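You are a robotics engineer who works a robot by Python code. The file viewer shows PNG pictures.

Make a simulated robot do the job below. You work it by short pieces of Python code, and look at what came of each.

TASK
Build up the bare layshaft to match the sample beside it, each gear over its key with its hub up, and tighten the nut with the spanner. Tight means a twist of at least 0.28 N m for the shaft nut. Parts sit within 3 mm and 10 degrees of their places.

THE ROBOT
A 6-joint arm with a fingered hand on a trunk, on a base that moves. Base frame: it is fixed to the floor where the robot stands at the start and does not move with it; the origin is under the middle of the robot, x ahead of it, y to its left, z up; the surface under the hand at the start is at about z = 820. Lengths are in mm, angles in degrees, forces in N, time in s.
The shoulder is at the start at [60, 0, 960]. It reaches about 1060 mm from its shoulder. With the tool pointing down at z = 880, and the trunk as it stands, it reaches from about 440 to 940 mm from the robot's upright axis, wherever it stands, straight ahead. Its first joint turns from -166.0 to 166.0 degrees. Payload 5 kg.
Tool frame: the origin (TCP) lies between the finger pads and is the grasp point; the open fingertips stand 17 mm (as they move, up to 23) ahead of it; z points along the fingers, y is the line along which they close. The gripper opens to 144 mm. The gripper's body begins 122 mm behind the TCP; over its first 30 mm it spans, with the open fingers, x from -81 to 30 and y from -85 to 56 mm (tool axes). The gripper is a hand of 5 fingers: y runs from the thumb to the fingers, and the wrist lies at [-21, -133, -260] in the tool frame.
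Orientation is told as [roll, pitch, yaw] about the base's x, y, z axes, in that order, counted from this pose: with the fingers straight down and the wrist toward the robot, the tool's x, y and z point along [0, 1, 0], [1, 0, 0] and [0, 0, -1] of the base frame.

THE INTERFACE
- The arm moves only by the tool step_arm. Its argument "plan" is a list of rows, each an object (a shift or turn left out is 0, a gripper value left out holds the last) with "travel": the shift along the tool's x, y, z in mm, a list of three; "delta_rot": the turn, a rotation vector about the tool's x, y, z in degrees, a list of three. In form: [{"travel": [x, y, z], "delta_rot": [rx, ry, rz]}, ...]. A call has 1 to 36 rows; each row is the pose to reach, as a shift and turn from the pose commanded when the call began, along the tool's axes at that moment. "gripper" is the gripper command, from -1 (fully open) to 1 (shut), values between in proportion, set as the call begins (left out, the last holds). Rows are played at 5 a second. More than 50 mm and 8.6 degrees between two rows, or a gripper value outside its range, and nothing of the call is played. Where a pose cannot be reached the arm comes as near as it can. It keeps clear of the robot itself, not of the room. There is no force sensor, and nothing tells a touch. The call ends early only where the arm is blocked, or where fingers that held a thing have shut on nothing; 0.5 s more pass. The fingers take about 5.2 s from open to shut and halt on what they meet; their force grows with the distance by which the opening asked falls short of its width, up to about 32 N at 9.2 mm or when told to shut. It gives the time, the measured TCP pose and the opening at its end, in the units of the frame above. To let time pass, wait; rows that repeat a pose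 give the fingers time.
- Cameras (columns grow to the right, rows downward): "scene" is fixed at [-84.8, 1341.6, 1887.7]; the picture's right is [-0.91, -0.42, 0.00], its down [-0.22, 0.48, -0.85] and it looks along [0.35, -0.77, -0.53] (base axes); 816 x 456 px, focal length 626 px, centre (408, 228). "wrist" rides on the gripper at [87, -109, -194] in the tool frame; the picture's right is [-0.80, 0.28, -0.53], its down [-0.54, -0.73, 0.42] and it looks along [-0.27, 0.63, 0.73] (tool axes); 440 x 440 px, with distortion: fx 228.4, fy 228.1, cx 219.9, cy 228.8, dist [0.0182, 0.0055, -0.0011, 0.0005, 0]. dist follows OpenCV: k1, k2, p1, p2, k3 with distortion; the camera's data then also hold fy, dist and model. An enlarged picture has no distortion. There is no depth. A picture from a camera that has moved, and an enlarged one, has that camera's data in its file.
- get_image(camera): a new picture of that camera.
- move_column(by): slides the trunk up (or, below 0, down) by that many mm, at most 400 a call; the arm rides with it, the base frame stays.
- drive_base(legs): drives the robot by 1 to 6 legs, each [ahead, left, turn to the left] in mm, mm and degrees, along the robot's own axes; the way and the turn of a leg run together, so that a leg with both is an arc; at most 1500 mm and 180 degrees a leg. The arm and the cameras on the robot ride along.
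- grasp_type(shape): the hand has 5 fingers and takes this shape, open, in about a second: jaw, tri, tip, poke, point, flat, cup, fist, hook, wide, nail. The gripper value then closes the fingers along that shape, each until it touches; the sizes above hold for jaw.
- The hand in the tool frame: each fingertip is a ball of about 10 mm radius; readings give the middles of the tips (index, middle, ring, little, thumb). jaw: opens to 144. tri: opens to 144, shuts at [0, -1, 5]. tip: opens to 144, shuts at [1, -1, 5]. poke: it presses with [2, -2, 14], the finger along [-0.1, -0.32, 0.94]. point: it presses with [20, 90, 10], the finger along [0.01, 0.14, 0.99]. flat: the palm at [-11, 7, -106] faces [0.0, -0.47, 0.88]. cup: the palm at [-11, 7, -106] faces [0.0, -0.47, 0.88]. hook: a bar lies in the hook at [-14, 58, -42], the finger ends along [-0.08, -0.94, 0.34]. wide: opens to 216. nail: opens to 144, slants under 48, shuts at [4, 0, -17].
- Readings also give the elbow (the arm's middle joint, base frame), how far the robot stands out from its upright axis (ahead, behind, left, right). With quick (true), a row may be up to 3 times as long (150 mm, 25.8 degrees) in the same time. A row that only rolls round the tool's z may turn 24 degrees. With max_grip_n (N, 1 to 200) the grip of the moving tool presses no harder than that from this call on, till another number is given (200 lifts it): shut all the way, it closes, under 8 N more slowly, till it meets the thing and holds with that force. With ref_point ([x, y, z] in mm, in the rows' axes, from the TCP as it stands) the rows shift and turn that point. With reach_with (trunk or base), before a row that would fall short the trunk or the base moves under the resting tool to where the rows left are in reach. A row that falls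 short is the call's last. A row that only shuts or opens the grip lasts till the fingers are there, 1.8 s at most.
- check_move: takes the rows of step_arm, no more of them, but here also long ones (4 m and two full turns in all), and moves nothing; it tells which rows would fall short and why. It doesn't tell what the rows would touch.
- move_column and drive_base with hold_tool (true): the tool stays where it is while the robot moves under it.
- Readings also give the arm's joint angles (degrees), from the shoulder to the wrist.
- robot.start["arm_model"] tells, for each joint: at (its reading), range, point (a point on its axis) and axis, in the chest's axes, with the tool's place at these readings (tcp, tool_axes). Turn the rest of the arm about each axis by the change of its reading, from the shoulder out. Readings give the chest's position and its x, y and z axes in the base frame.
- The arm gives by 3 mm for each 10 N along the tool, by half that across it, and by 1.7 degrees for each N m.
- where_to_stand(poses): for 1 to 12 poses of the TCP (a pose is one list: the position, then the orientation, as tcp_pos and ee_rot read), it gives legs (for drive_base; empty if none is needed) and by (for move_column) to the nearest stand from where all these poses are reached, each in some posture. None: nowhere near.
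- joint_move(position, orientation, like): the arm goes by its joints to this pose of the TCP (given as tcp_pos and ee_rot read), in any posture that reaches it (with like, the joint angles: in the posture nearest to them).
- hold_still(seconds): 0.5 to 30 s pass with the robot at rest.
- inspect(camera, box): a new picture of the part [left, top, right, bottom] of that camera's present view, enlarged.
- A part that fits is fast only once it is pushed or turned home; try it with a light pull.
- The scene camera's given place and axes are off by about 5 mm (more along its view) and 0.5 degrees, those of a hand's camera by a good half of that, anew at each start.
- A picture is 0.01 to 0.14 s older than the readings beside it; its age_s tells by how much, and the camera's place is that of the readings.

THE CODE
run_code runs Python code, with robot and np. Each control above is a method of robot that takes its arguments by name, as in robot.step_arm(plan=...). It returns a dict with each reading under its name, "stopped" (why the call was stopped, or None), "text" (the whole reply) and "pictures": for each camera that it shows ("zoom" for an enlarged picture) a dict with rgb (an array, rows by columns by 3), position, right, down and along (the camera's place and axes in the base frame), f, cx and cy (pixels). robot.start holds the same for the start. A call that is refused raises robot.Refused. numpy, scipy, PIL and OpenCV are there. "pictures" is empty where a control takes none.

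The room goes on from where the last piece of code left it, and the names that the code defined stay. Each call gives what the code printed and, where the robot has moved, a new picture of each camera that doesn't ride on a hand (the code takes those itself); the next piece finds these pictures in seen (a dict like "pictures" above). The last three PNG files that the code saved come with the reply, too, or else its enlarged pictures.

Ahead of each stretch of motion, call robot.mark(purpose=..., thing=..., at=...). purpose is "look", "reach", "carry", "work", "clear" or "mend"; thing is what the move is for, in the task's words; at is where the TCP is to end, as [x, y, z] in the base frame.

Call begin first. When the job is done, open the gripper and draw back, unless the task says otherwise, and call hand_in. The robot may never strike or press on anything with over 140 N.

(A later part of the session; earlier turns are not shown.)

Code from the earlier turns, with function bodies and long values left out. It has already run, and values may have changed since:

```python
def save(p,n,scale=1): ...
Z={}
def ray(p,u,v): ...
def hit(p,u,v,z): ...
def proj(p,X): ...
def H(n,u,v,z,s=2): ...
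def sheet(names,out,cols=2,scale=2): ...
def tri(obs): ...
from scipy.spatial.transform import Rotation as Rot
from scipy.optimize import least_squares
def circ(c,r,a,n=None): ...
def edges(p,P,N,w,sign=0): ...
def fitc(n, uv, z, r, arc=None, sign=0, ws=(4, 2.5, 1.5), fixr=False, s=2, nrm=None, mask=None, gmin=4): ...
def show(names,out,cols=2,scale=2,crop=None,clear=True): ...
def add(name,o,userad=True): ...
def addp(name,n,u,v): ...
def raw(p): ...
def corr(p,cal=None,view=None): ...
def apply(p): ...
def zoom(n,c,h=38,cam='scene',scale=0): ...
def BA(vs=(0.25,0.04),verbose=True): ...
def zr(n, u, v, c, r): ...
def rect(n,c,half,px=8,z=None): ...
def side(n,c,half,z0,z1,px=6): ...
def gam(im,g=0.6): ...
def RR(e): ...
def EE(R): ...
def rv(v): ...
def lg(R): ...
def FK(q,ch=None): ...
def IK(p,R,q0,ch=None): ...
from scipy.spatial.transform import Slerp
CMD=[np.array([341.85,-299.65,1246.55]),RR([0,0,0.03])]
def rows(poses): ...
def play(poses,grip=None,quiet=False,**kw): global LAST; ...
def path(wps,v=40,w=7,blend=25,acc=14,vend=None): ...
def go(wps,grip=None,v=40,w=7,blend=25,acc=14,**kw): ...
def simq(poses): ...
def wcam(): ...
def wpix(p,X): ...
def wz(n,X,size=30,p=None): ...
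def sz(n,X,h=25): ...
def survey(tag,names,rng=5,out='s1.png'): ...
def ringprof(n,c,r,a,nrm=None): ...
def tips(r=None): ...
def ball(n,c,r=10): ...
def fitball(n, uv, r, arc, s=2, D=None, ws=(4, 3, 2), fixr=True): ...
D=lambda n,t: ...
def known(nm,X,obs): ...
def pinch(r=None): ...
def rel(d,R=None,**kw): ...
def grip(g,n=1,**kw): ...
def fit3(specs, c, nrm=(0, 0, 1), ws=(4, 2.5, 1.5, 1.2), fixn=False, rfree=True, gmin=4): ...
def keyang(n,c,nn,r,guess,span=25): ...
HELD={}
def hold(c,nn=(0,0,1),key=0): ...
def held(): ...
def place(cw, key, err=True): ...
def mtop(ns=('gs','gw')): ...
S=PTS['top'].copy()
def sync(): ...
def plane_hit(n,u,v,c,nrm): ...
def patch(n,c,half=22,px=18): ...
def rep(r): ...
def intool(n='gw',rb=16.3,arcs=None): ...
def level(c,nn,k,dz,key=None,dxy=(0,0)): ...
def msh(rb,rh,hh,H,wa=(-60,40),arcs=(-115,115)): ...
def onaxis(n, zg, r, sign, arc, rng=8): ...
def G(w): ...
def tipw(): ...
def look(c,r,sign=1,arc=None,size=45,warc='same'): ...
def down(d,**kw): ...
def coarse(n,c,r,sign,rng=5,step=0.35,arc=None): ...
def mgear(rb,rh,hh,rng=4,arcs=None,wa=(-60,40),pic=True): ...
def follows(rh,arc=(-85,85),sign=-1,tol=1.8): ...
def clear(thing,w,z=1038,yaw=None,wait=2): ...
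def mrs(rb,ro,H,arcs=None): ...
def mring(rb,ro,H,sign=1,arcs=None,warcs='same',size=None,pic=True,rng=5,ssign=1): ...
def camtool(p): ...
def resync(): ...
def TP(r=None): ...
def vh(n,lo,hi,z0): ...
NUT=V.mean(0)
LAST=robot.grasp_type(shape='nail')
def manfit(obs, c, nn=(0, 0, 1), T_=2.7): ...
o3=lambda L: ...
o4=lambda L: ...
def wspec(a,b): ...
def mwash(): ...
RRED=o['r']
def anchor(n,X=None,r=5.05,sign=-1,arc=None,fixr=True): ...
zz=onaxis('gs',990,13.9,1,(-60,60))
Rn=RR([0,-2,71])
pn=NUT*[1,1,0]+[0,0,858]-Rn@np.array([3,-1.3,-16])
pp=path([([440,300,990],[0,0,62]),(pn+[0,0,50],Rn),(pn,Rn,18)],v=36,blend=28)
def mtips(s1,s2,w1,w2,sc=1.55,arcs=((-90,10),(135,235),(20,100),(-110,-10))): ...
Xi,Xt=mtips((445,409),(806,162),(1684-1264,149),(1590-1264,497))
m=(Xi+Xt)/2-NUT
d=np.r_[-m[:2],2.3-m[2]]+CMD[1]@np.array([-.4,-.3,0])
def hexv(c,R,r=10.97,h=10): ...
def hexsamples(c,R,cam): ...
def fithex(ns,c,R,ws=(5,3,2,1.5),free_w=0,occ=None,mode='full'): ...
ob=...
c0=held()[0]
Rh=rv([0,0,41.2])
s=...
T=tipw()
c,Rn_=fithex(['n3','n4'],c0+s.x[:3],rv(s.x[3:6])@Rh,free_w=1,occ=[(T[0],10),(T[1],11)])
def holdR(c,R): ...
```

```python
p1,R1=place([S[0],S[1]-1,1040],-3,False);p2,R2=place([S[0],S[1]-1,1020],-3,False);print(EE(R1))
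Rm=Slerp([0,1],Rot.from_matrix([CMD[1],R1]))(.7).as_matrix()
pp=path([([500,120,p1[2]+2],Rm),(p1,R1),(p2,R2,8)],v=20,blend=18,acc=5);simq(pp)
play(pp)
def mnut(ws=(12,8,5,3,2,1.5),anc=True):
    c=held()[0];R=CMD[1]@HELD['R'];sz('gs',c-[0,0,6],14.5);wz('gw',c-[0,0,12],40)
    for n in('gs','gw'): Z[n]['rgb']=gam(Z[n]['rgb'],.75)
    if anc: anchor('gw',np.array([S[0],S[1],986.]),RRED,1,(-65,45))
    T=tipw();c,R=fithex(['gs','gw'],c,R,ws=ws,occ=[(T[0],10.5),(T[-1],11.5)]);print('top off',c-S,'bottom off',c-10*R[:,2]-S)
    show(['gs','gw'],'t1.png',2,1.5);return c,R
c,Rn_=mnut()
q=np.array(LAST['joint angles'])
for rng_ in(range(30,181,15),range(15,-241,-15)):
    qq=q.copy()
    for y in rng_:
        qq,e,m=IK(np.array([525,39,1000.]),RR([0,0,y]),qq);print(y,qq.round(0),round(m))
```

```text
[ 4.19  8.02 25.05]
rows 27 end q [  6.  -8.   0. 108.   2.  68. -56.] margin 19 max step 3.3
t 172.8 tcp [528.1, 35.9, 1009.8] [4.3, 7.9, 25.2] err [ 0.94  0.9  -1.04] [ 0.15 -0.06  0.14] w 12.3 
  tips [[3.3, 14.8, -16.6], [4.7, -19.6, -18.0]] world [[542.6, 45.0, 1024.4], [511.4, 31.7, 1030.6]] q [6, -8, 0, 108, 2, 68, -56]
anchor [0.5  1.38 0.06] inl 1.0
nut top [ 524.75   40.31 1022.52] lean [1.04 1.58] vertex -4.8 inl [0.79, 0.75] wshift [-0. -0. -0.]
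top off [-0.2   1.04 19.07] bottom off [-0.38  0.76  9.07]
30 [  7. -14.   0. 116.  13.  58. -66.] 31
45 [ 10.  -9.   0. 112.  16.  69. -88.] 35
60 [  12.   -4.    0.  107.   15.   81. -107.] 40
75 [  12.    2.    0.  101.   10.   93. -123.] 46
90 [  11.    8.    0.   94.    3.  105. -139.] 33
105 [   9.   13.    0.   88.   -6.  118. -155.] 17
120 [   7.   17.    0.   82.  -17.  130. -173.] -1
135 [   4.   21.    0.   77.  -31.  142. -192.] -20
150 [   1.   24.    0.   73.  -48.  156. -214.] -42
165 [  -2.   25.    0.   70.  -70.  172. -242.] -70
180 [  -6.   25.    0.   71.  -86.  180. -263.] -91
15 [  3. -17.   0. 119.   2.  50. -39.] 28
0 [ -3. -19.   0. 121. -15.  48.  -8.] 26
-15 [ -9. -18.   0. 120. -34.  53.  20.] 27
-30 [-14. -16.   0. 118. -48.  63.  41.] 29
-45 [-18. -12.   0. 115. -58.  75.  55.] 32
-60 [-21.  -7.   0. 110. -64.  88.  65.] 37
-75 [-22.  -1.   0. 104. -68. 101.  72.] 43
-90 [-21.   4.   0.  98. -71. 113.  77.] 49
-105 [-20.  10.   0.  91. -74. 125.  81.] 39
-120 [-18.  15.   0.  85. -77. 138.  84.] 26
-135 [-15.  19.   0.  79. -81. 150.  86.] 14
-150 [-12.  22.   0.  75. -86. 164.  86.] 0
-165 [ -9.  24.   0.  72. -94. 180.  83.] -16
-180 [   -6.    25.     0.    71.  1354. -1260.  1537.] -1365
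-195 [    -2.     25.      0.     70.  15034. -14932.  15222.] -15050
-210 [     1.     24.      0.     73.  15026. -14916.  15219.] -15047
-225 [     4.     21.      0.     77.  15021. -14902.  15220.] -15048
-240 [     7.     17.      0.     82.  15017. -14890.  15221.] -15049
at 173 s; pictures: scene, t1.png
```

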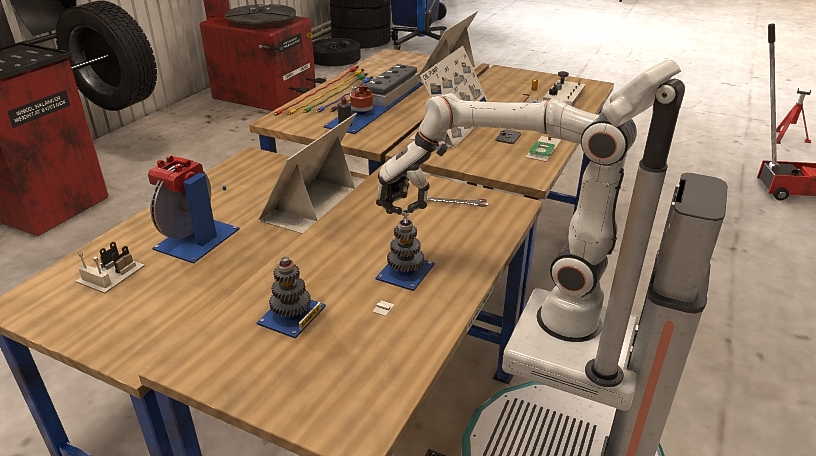

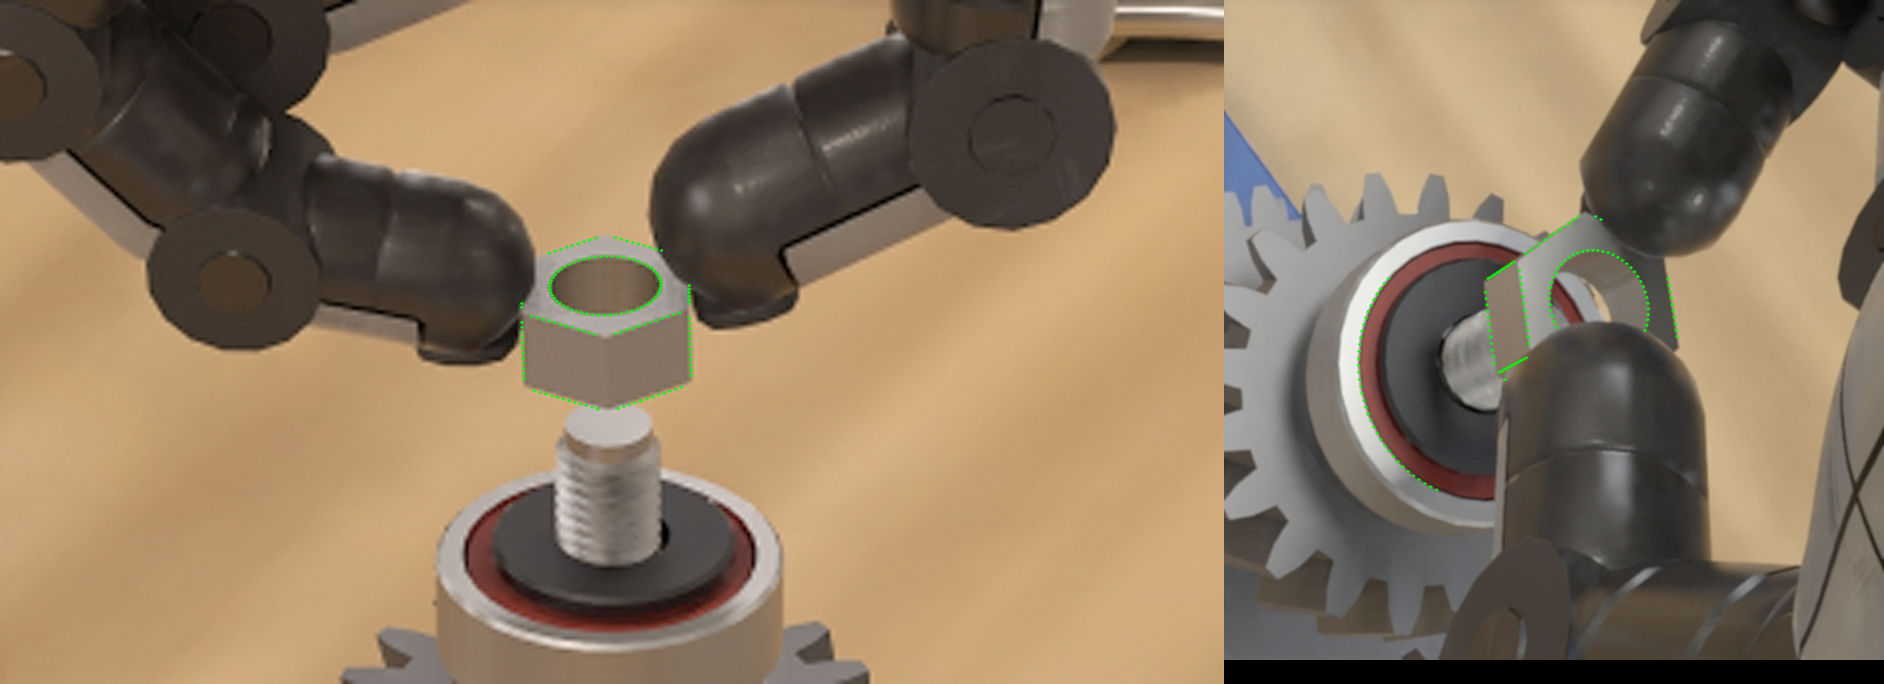

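```python
holdR(c,Rn_);p,R=place([S[0],S[1],1015.2],-4.8,False)
go([(p,R)],v=4,acc=5)
c,Rn_=mnut((8,5,3,2,1.5));holdR(c,Rn_)
b=c-10*Rn_[:,2]-S
assert np.linalg.norm(b[:2])<1.2
p=CMD[0]-np.r_[b[:2],0];R=CMD[1].copy()
go([(p+[0,0,-.5],R),(p+[0,0,1010.2-c[2]],R)],v=2,acc=5,blend=.5)
c,Rn_=mnut((8,5,3,2,1.5));print(held()[0])
```

```text
t 173.7 tcp [527.2, 34.2, 1003.8] [5.2, 6.5, 25.2] err [-0.37 -0.08  0.38] [-0.03  0.09  0.06] w 12.3 
  tips [[3.3, 14.8, -16.6], [4.7, -19.6, -18.0]] world [[541.5, 42.9, 1018.8], [510.2, 29.6, 1024.3]] q [7, -9, 0, 110, 6, 66, -58]
anchor [1.32 0.72 0.57] inl 1.0
nut top [ 525.1    38.21 1014.83] lean [-0.26 -0.2 ] vertex -3.4 inl [0.85, 0.54] wshift [0. 0. 0.]
top off [ 0.15 -1.06 11.38] bottom off [ 0.2  -1.03  1.38]
t 174.5 tcp [526.1, 35.5, 999.0] [5.3, 6.5, 25.2] err [-1.27  0.19  0.22] [0.06 0.13 0.05] w 12.2 
  tips [[3.3, 14.8, -16.6], [4.7, -19.6, -18.0]] world [[540.4, 44.2, 1014.1], [509.1, 30.8, 1019.5]] q [7, -9, 0, 110, 6, 66, -58]
anchor [2.13 1.51 0.89] inl 1.0
nut top [ 524.4    40.53 1011.12] lean [-0.01  0.09] vertex -4.1 inl [0.84, 0.68] wshift [-0. -0. -0.]
top off [-0.55  1.26  7.67] bottom off [-0.55  1.24 -2.33]
[ 524.9    39.24 1010.2 ]
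at 175 s; pictures: scene, t1.png
```

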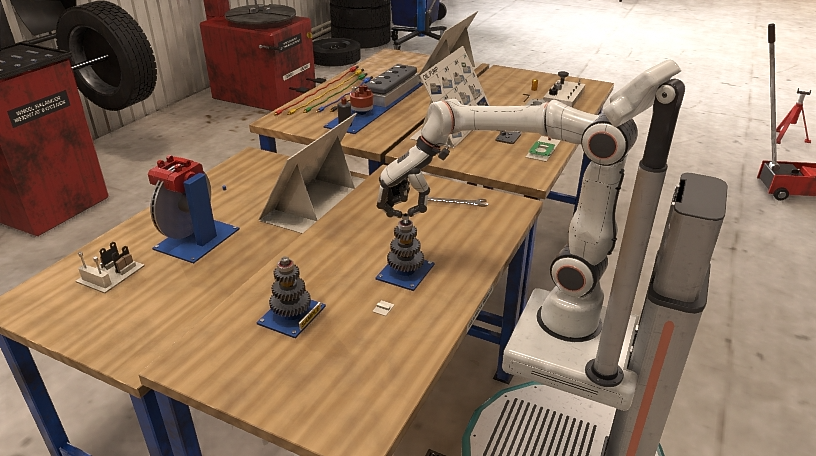

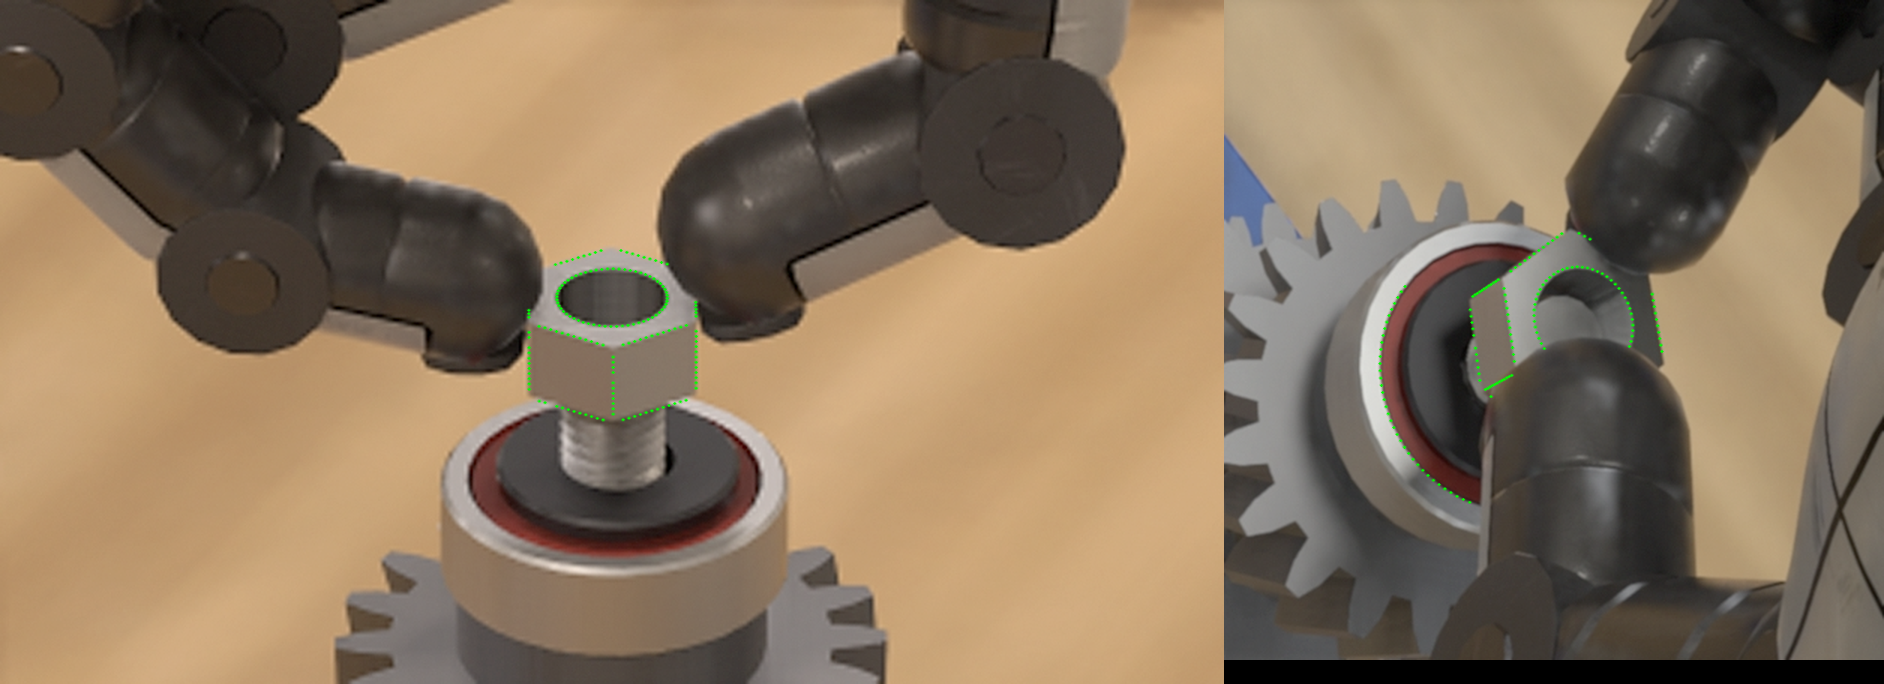

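```python
def nutz(ang,z,n='gs',occ=True,ws=(8,5,3,2,1.5)):
    T=tipw();return fithex([n],np.array([S[0],S[1],z]),rv([0,0,ang]),ws=ws,occ=[(t,11) for t in T] if occ else None,mode='axis')
c,Rn_=nutz(-4,1010.2);holdR(c,Rn_)
rel([0,0,-2.5],v=2,acc=5)
sz('gs',[S[0],S[1],1003],14.5);wz('gw',[S[0],S[1],1003],25)
for n in('gs','gw'): Z[n]['rgb']=gam(Z[n]['rgb'],.75)
c,Rn_=nutz(-4,1009,ws=(10,6,3,2,1.5));show(['gs','gw'],'t1.png',2,1.5)
```

```text
nut top [ 524.95   39.27 1010.29] lean [-0.  0.] vertex -4.2 inl [0.8] wshift [0. 0. 0.]
t 175.4 tcp [526.2, 36.2, 996.8] [5.2, 6.5, 25.2] err [-1.17  0.89  0.52] [-0.03  0.09  0.06] w 12.2 
  tips [[3.3, 14.8, -16.6], [4.7, -19.6, -18.0]] world [[540.5, 44.9, 1011.8], [509.2, 31.6, 1017.3]] q [7, -9, 0, 111, 6, 65, -58]
nut top [ 524.95   39.27 1007.11] lean [-0.  0.] vertex -4.5 inl [0.69] wshift [0. 0. 0.]
at 175 s; pictures: scene, t1.png
```

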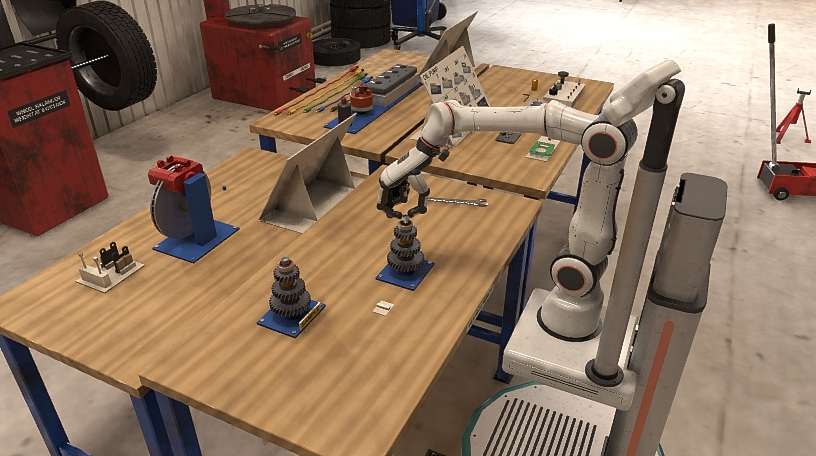

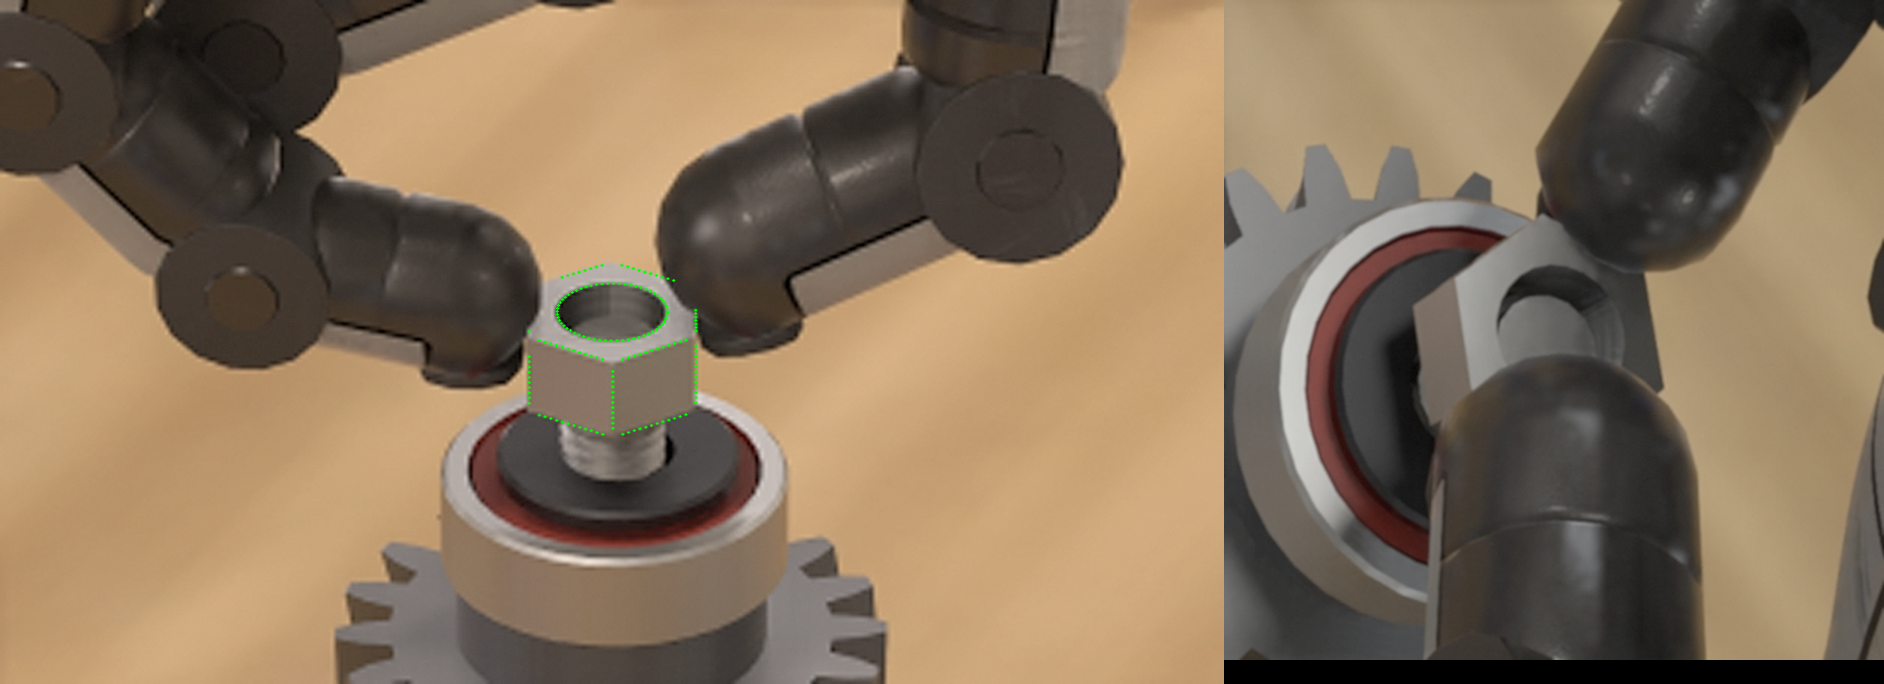

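```python
def seenut(ang,z,pic=False,occ=True):
    sz('gs',[S[0],S[1],1000],14.5);Z['gs']['rgb']=gam(Z['gs']['rgb'],.75)
    c,R=nutz(ang,z,ws=(10,6,3,2,1.5),occ=occ)
    if pic: wz('gw',[S[0],S[1],1000],28);Z['gw']['rgb']=gam(Z['gw']['rgb'],.75);show(['gs','gw'],'t1.png',2,1.4)
    return c[2],np.degrees(np.arctan2(R[1,0],R[0,0]))
zn,an=1007.1,-4.5
for i in range(3):
    rel([0,0,-3],v=2,acc=5,quiet=True);z2,an=seenut(an,zn-2);d=zn-z2;zn=z2
    if d<2.0: break
rep(LAST);seenut(an,zn,True)
```

```text
nut top [ 524.95   39.27 1005.16] lean [-0.  0.] vertex -1.2 inl [0.79] wshift [0. 0. 0.]
t 176.1 tcp [526.3, 36.7, 996.4] [5.2, 6.4, 25.2] err [-1.07  1.39  3.12] [ 0.02 -0.    0.06] w 12.4 
  tips [[3.9, 15.6, -16.2], [4.7, -19.6, -18.0]] world [[541.0, 46.3, 1011.0], [509.2, 32.0, 1016.8]] q [7, -9, 0, 111, 6, 65, -58]
nut top [ 524.95   39.27 1005.15] lean [-0.  0.] vertex -1.0 inl [0.83] wshift [0. 0. 0.]
at 176 s; pictures: scene, t1.png
```

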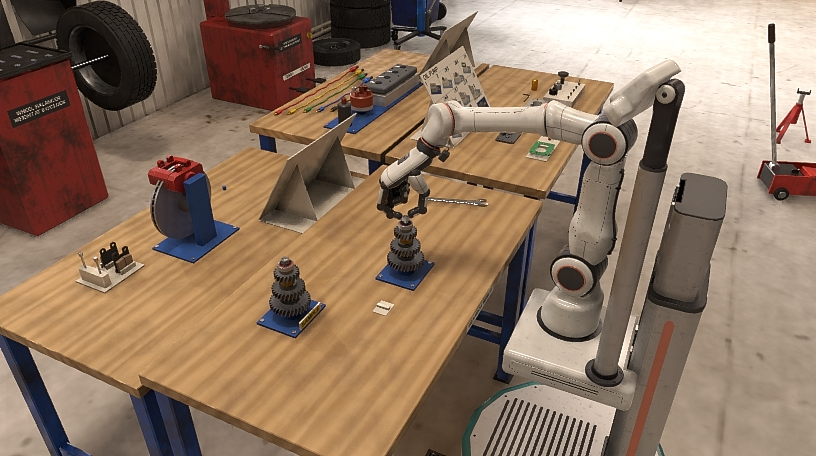

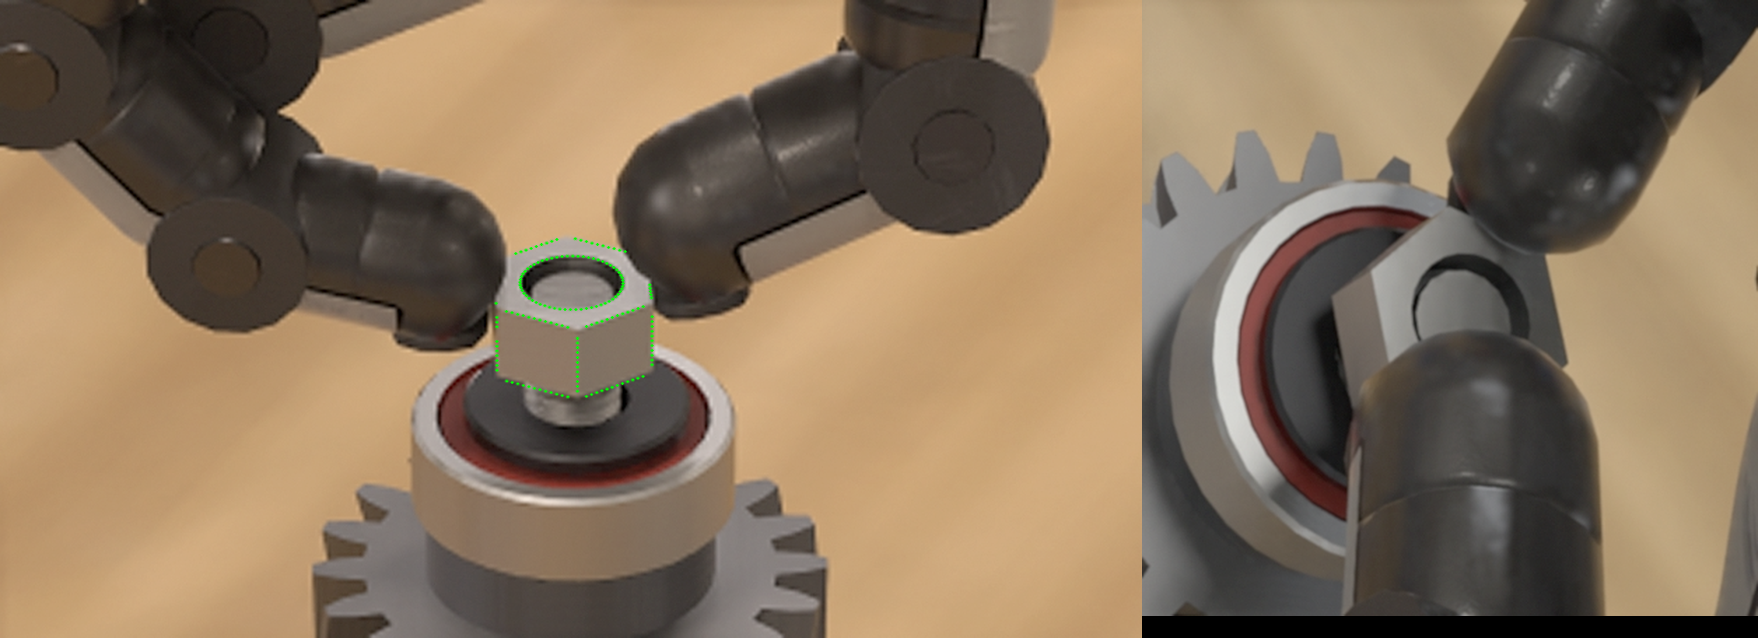

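```python
sz('sm',[711,337,995],14.5);o=fitc('sm',coarse('sm',np.array([711,337,S[2]]),5.05,-1,6),0,5.05,sign=-1,arc=(-90,90),fixr=True);SS=o['c'];print(SS)
best=None
for a0 in(0,15,30,45):
    Z['sm']['draw']=[];fithex(['sm'],np.r_[SS[:2],999.],rv([0,0,a0]),ws=(8,5,3,2,1.5),mode='axis')
def orbit(dyaw,dz=0,w=8,centre=None,start=None):
    p0,R0_=start or CMD;C=np.r_[(S if centre is None else centre)[:2],0]
    n=int(np.ceil(abs(dyaw)/w))+2;v=np.minimum(np.minimum(np.arange(1,n+1),np.arange(n,0,-1))/3.,1);s=np.cumsum(v)/v.sum()
    return [(C+rv([0,0,dyaw*a])@(p0-C)+[0,0,dz*a],rv([0,0,dyaw*a])@R0_) for a in s]
robot.mark(purpose='work',thing='nut',at=[522,38,993])
pp=orbit(-120,-.3);simq(pp);play(pp)
zn,an=seenut(an,zn-.5,True)
```

```text
[ 711.23  335.35 1003.45]
nut top [711.22 335.35 999.05] lean [-0.  0.] vertex -1.3 inl [0.69] wshift [0. 0. 0.]
nut top [711.23 335.35 999.06] lean [-0.  0.] vertex 0.6 inl [0.6] wshift [0. 0. 0.]
nut top [711.23 335.35 998.98] lean [-0. -0.] vertex 18.8 inl [0.47] wshift [0. 0. 0.]
nut top [711.22 335.35 999.05] lean [-0.  0.] vertex 58.7 inl [0.69] wshift [0. 0. 0.]
rows 17 end q [-19.   0.   0. 102. -63. 106.  86.] margin 29 max step 14.0
t 179.8 tcp [520.5, 38.0, 993.7] [5.4, 6.2, -95.0] err [ 0.19 -1.15  0.72] [-0.22 -0.19 -0.16] w 11.6 
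  tips [[5.0, 16.8, -15.4], [3.4, -18.3, -17.7]] world [[522.4, 19.4, 1007.6], [523.6, 54.0, 1013.5]] q [-19, 0, 0, 102, -63, 106, 87]
nut top [ 524.95   39.27 1004.75] lean [-0. -0.] vertex 2.3 inl [0.76] wshift [0. 0. 0.]
at 180 s; pictures: scene, t1.png
```

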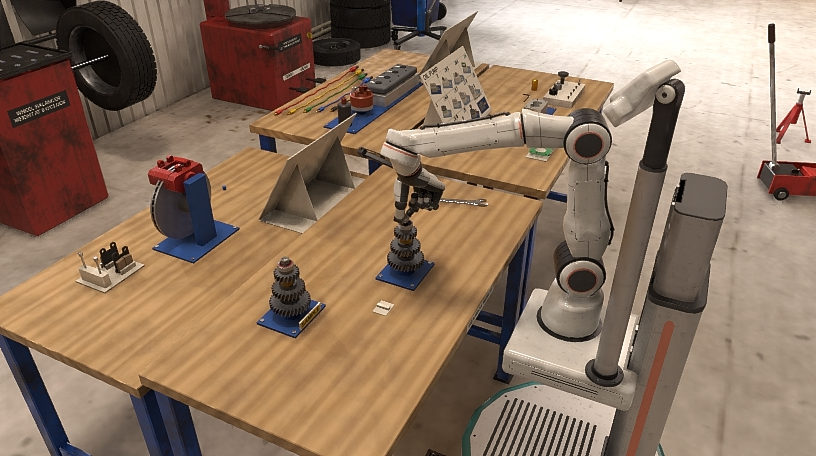

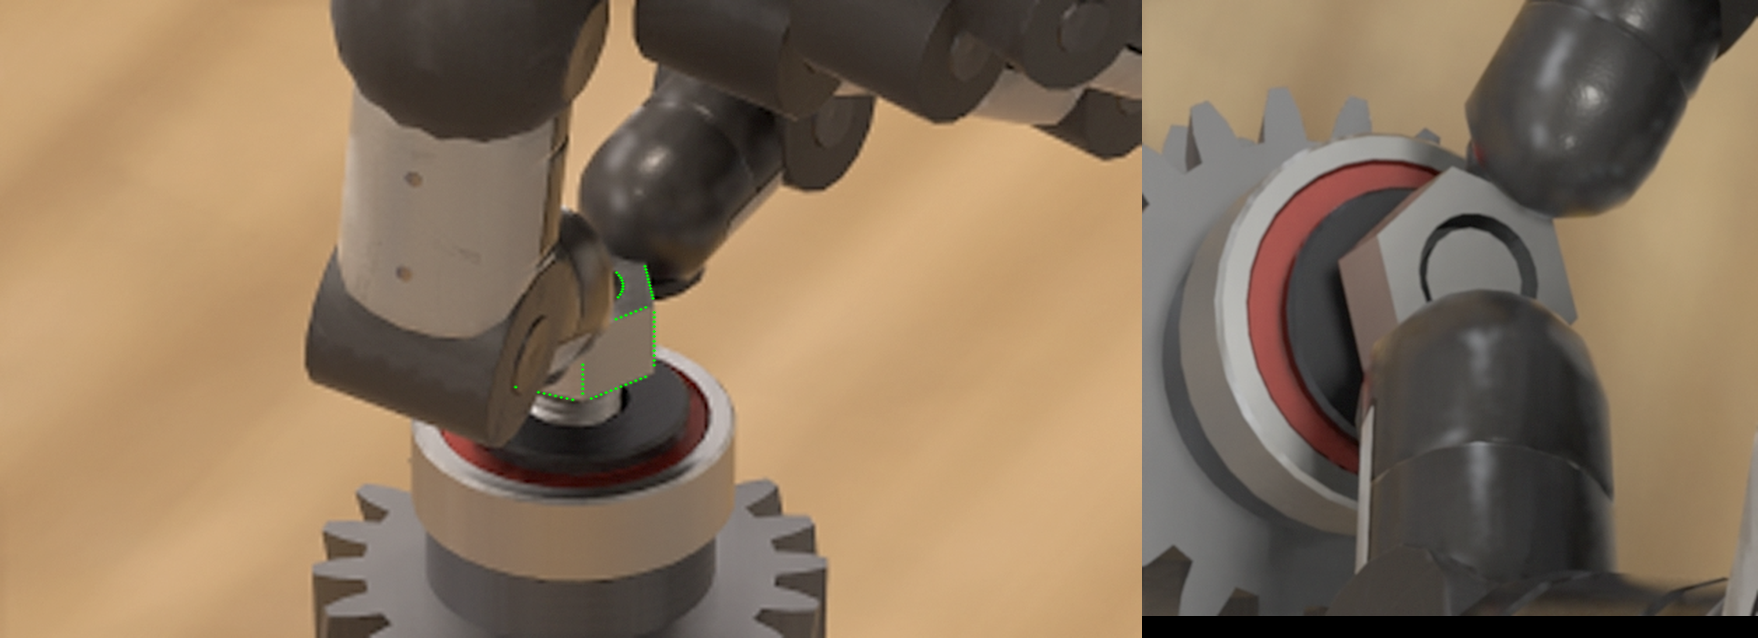

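```python
PC=np.array([4.0,-0.7,-16.3]);WO=np.array([-.3,1.0,0])
def npose(yaw,z,roll=0,pitch=-2):
    R=RR([roll,pitch,yaw]);return np.array([S[0],S[1],z])-WO-R@PC,R
def ease(n): v=np.minimum(np.minimum(np.arange(1,n+1),np.arange(n,0,-1))/3.,1);return np.cumsum(v)/v.sum()
def swingback(yaw,z,w=13):
    e0=EE(CMD[1]);pc0=CMD[0]+CMD[1]@PC+WO;out=[(CMD[0].copy(),CMD[1].copy())]*2
    for a in ease(int(np.ceil(abs(yaw-e0[2])/w))+2):
        p,R=npose(e0[2]+(yaw-e0[2])*a,pc0[2]+(z-pc0[2])*a+3*np.sin(np.pi*a)**.5 if a<.9999 else z,e0[0]*(1-a),e0[1]+(-2-e0[1])*a)
        out.append((p+np.r_[(pc0-S)[:2],0]*(1-a),R))
    return out
pp=swingback(92.3,1001);simq(pp);play(pp,G(34),quick=True)
zn,an=seenut(an,zn,True)
pp=orbit(-230,-1.1);simq(pp);print(robot.check_move(plan=rows(pp))['text'])
```

```text
rows 19 end q [  12.   10.    0.   94.    4.  106. -143.] margin 26 max step 23.9
t 185.1 tcp [528.9, 39.3, 984.6] [-0.3, -1.9, 92.2] err [-0.29 -0.4  -0.13] [-0.09 -0.3  -0.11] w 34.0 
  tips [[2.7, 27.9, -14.8], [2.7, -27.8, -18.3]] world [[525.1, 66.6, 1000.3], [527.2, 10.8, 1002.0]] q [12, 9, 0, 95, 4, 106, -143]
nut top [ 524.95   39.27 1004.58] lean [-0.  0.] vertex 1.2 inl [0.81] wshift [0. 0. 0.]
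rows 31 end q [-16.  21.   0.  80. -81. 151.  88.] margin 13 max step 18.5
would fall short: row 24, 25, 26, 27, 28, 29, 30, 31 (row 24: joint 6 at its end (1 is at the shoulder); short by 1.0 mm and 151.0 degrees; another posture of the arm reaches the last pose; with reach_with the robot looks for a place from which the rows are in reach)
fingertips at the last pose, as now bent (base frame): [[503.0, 22.0, 999.0], [519.0, 57.0, 1050.0], [507.0, 77.0, 1062.0], [497.0, 92.0, 1071.0], [544.0, 60.0, 1000.0]]
at 185 s; pictures: scene, t1.png
```

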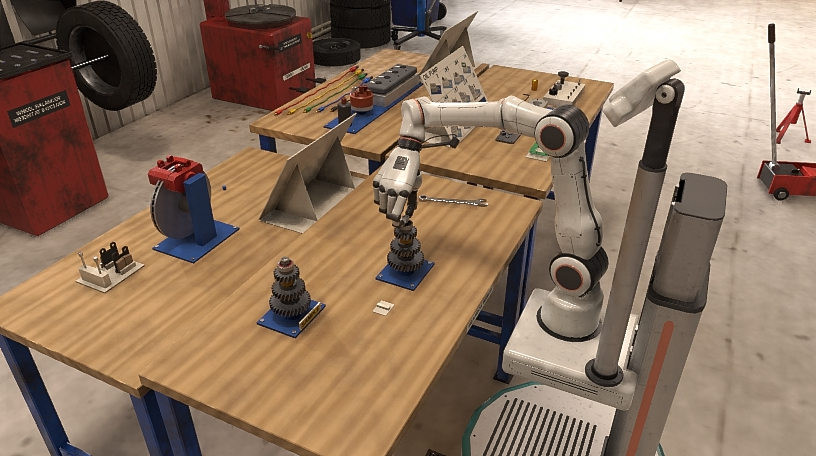

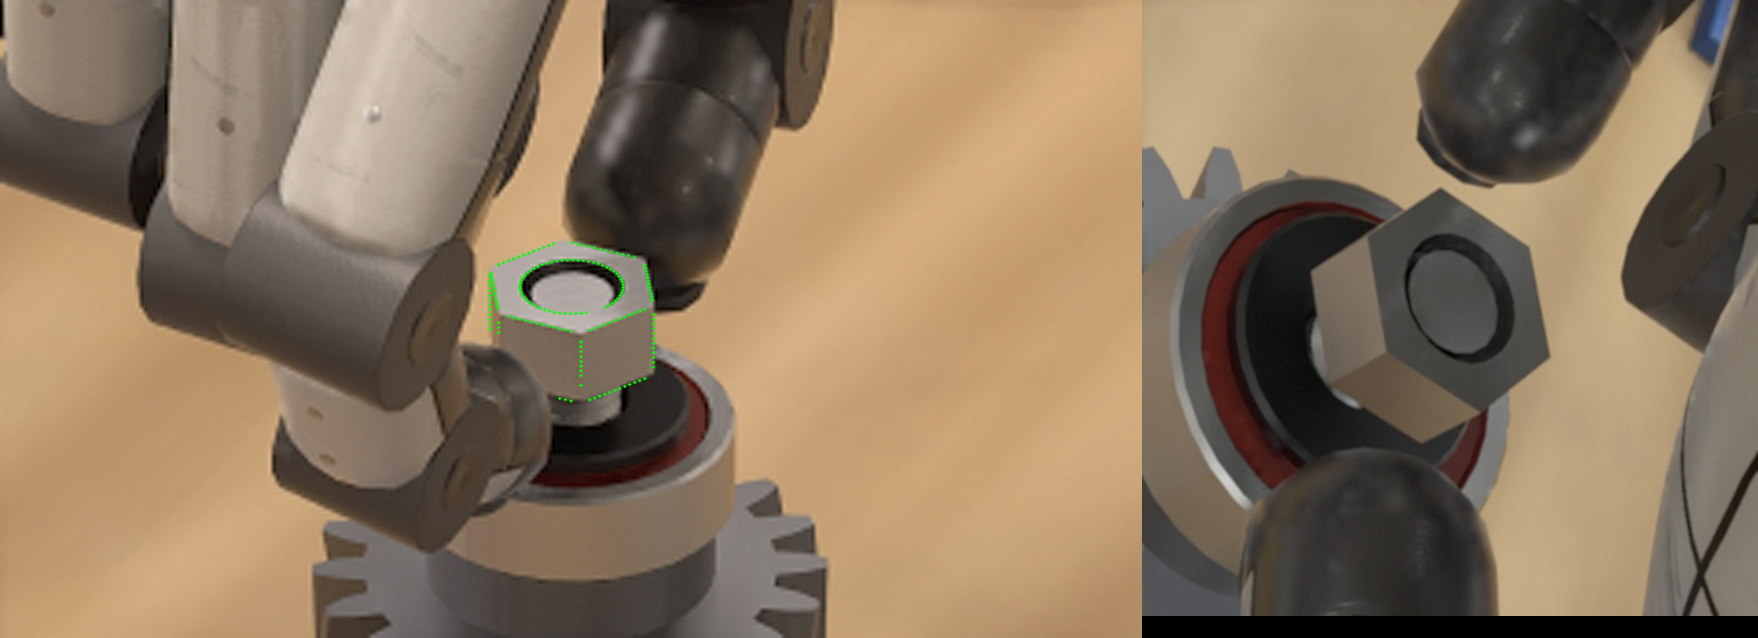

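```python
def rows(poses):
    p0,R_=CMD;out=[];prev=np.zeros(3)
    for p,R in poses:
        v=lg(R_.T@R);a=np.linalg.norm(v)
        if a>1e-6:
            v2=v*(a-360)/a
            if np.linalg.norm(v2-prev)<np.linalg.norm(v-prev): v=v2
        prev=v;out.append(dict(travel=(R_.T@(p-p0)).tolist(),delta_rot=v.tolist()))
    return out
pp=orbit(-228,-1.1);t=robot.check_move(plan=rows(pp))['text'];print(t)
assert t.startswith('every')
grip(1.0,2,max_grip_n=8)
play(pp)
zn,an=seenut(an-228+3+240,zn-1.1,True)
```

```text
every row is in reach
fingertips at the last pose, as now bent (base frame): [[504.0, 21.0, 999.0], [518.0, 57.0, 1050.0], [506.0, 77.0, 1062.0], [496.0, 91.0, 1071.0], [544.0, 61.0, 1000.0]]
t 187.0 tcp [528.1, 41.3, 984.0] [-0.1, -2.0, 92.2] err [-1.09  1.6  -0.73] [ 0.  -0.1 -0.1] w 12.1 
  tips [[2.8, 15.4, -15.4], [3.1, -20.5, -18.8]] world [[524.7, 56.0, 999.9], [525.8, 20.1, 1002.1]] q [12, 9, 0, 95, 4, 106, -143]
t 193.5 tcp [521.1, 41.7, 983.1] [0.2, -1.7, -135.6] err [-0.69 -0.44 -0.53] [ 0.07 -0.35  0.11] w 12.4 
  tips [[4.7, 15.6, -14.8], [3.3, -18.5, -17.6]] world [[513.5, 27.8, 998.4], [537.0, 52.7, 1000.2]] q [-16, 20, 0, 81, -80, 149, 89]
nut top [ 524.95   39.27 1003.54] lean [-0.  0.] vertex 18.8 inl [0.85] wshift [0. 0. 0.]
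at 194 s; pictures: scene, t1.png
```

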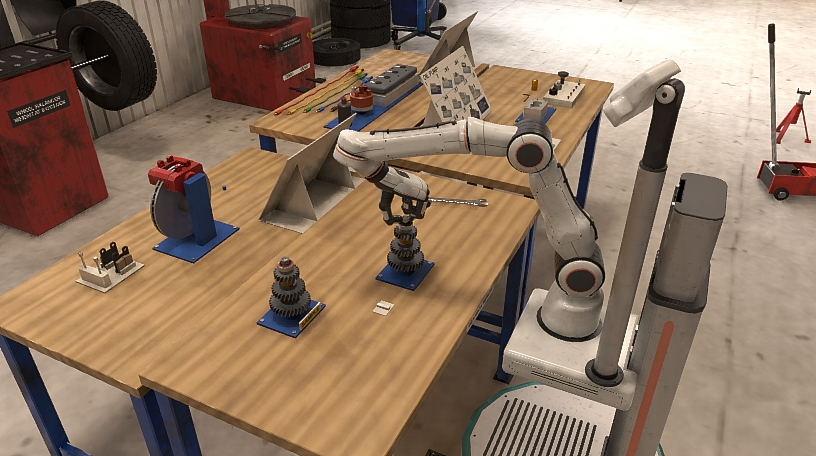

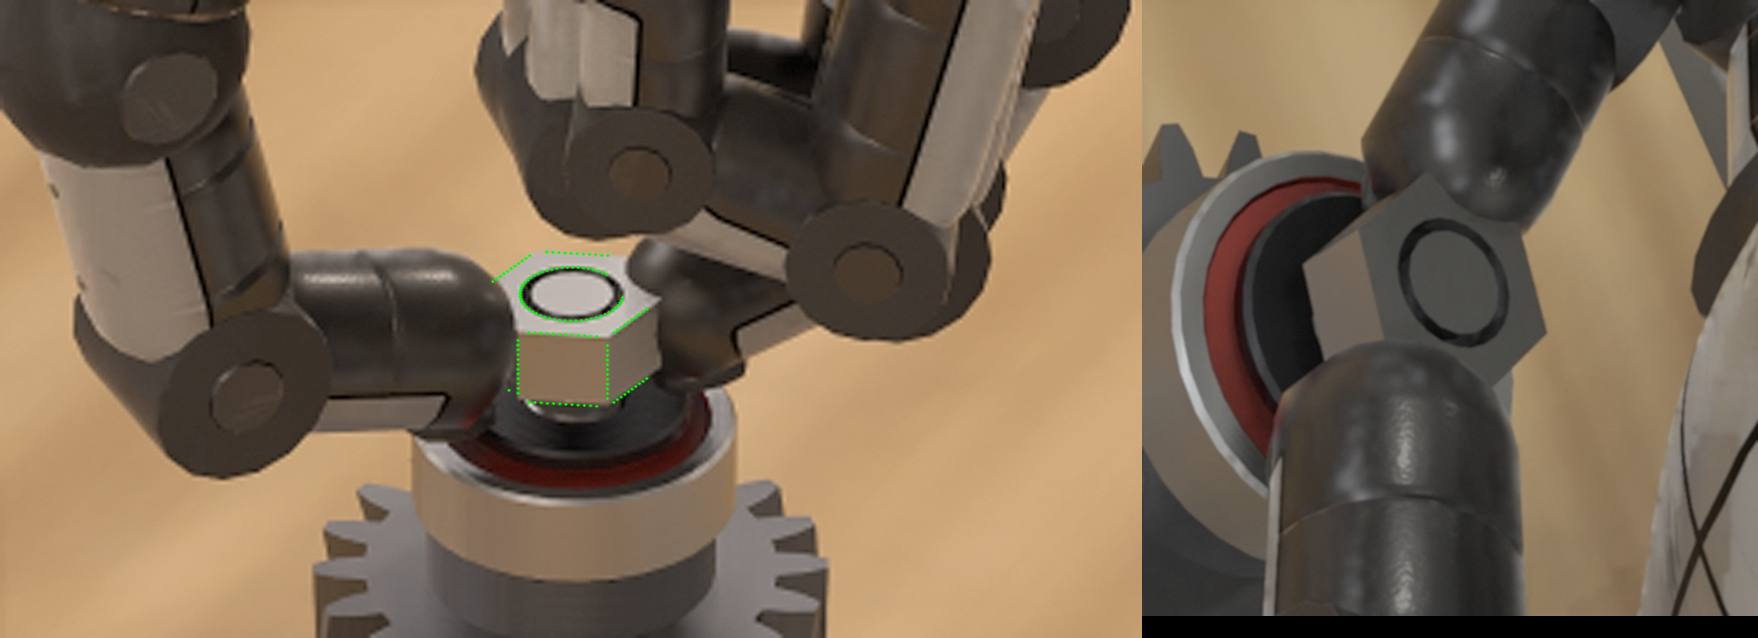

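```python
def stroke(zn,an,end=-137):
    y0=(an+30-52)%60+52
    play(swingback(y0,1000.7),G(34),quick=True,quiet=True)
    grip(1.0,2,max_grip_n=8,quiet=True);w0=LAST['grip_width']
    play(orbit(end-y0,-.3));print('start yaw',round(y0,1),'w0',w0)
    return seenut((end+5-30)%60,zn-(y0-end-5)*1.75/360,True)
for i in range(3):
    z2,an=stroke(zn,an);d=zn-z2;zn=z2
    if not 0.8<d<1.5: break
```

```text
t 208.9 tcp [521.7, 40.5, 983.8] [0.0, -2.2, -136.8] err [-0.38 -1.52 -0.33] [-0.14  0.15  0.2 ] w 13.1 
  tips [[4.7, 16.0, -15.2], [2.9, -19.0, -17.4]] world [[513.7, 26.5, 999.6], [538.0, 51.8, 1000.5]] q [-16, 21, 0, 80, -81, 151, 88]
start yaw 108.8 w0 13.0
nut top [ 524.95   39.27 1002.38] lean [-0.  0.] vertex 19.8 inl [0.81] wshift [0. 0. 0.]
t 223.8 tcp [521.3, 41.9, 984.0] [0.4, -1.9, -136.8] err [-0.79 -0.1  -0.13] [-0.22 -0.35  0.21] w 13.1 
  tips [[4.6, 16.4, -15.2], [3.0, -18.9, -18.4]] world [[512.8, 27.7, 999.8], [537.5, 53.2, 1001.8]] q [-16, 20, 0, 81, -80, 150, 89]
start yaw 109.8 w0 13.1
nut top [ 524.95   39.27 1001.24] lean [-0.  0.] vertex 18.7 inl [0.84] wshift [0. 0. 0.]
t 239.2 tcp [520.9, 41.0, 984.4] [0.6, -2.0, -136.8] err [-1.18 -1.02  0.27] [-0.44 -0.41  0.22] w 13.3 
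  tips [[3.9, 17.0, -16.1], [4.2, -19.8, -19.4]] world [[511.5, 27.0, 1001.1], [538.6, 52.1, 1003.1]] q [-16, 20, 0, 80, -81, 150, 89]
start yaw 108.7 w0 13.3
nut top [ 524.95   39.27 1000.04] lean [-0.  0.] vertex 17.6 inl [0.71] wshift [0. 0. 0.]
at 239 s; pictures: scene, t1.png
```

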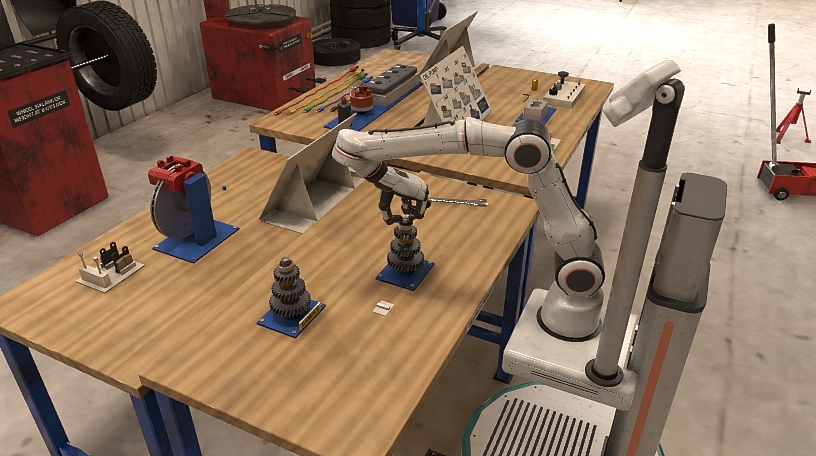

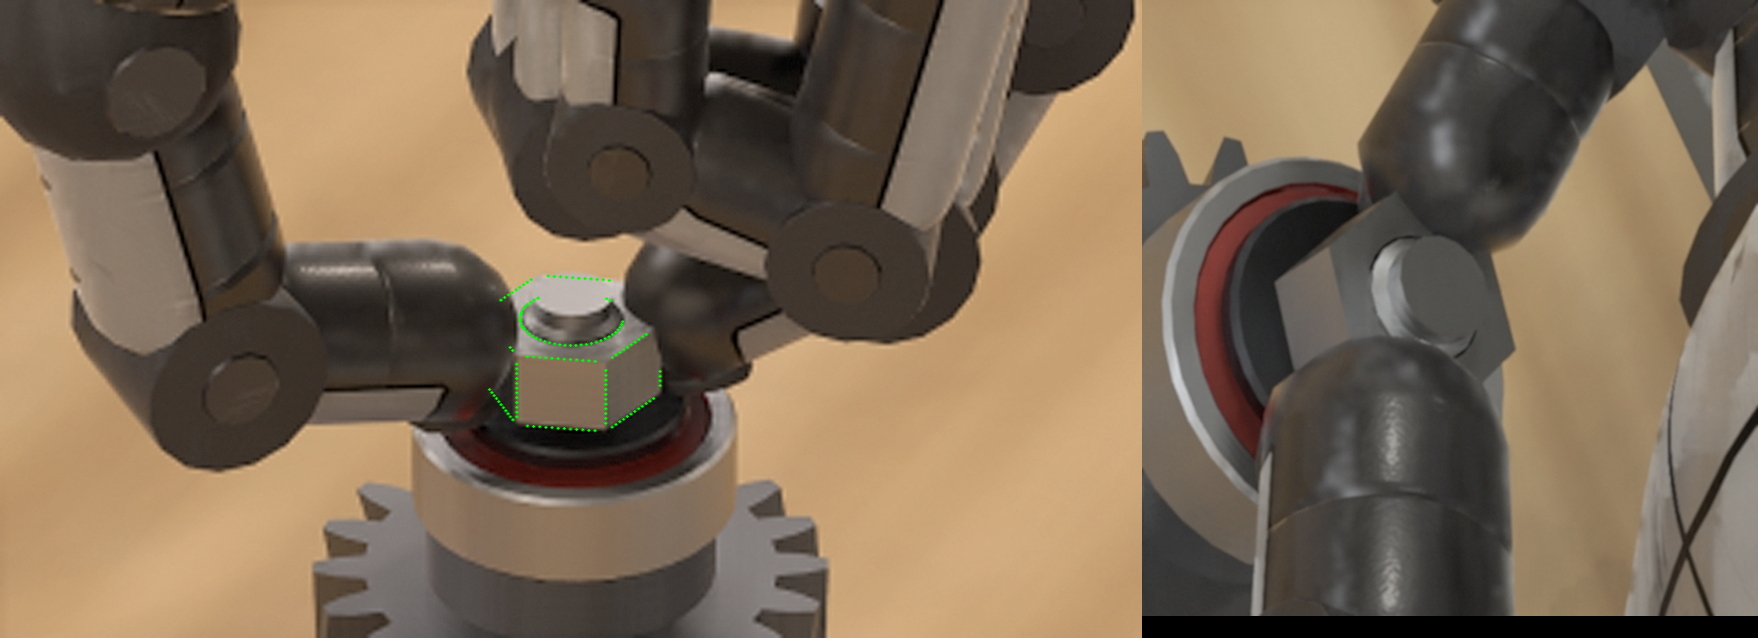

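```python
y0=(an+30-52)%60+52
play(swingback(y0,1000.2),G(34),quick=True,quiet=True)
grip(1.0,2,max_grip_n=6,quiet=True)
play(orbit(-222,-.3))
zn,an=seenut(0,999.05,True)
```

```text
t 254.0 tcp [521.7, 39.8, 985.1] [0.0, -1.8, -114.2] err [ 0.47 -0.91  1.47] [ 0.18 -0.08  0.18] w 12.8 
  tips [[3.9, 16.5, -14.9], [2.7, -19.1, -18.6]] world [[518.7, 23.6, 1000.5], [532.2, 56.6, 1003.1]] q [-20, 14, 0, 90, -76, 131, 86]
nut top [524.95  39.27 998.94] lean [-0.  0.] vertex 2.2 inl [0.43] wshift [0. 0. 0.]
at 254 s; pictures: scene, t1.png
```

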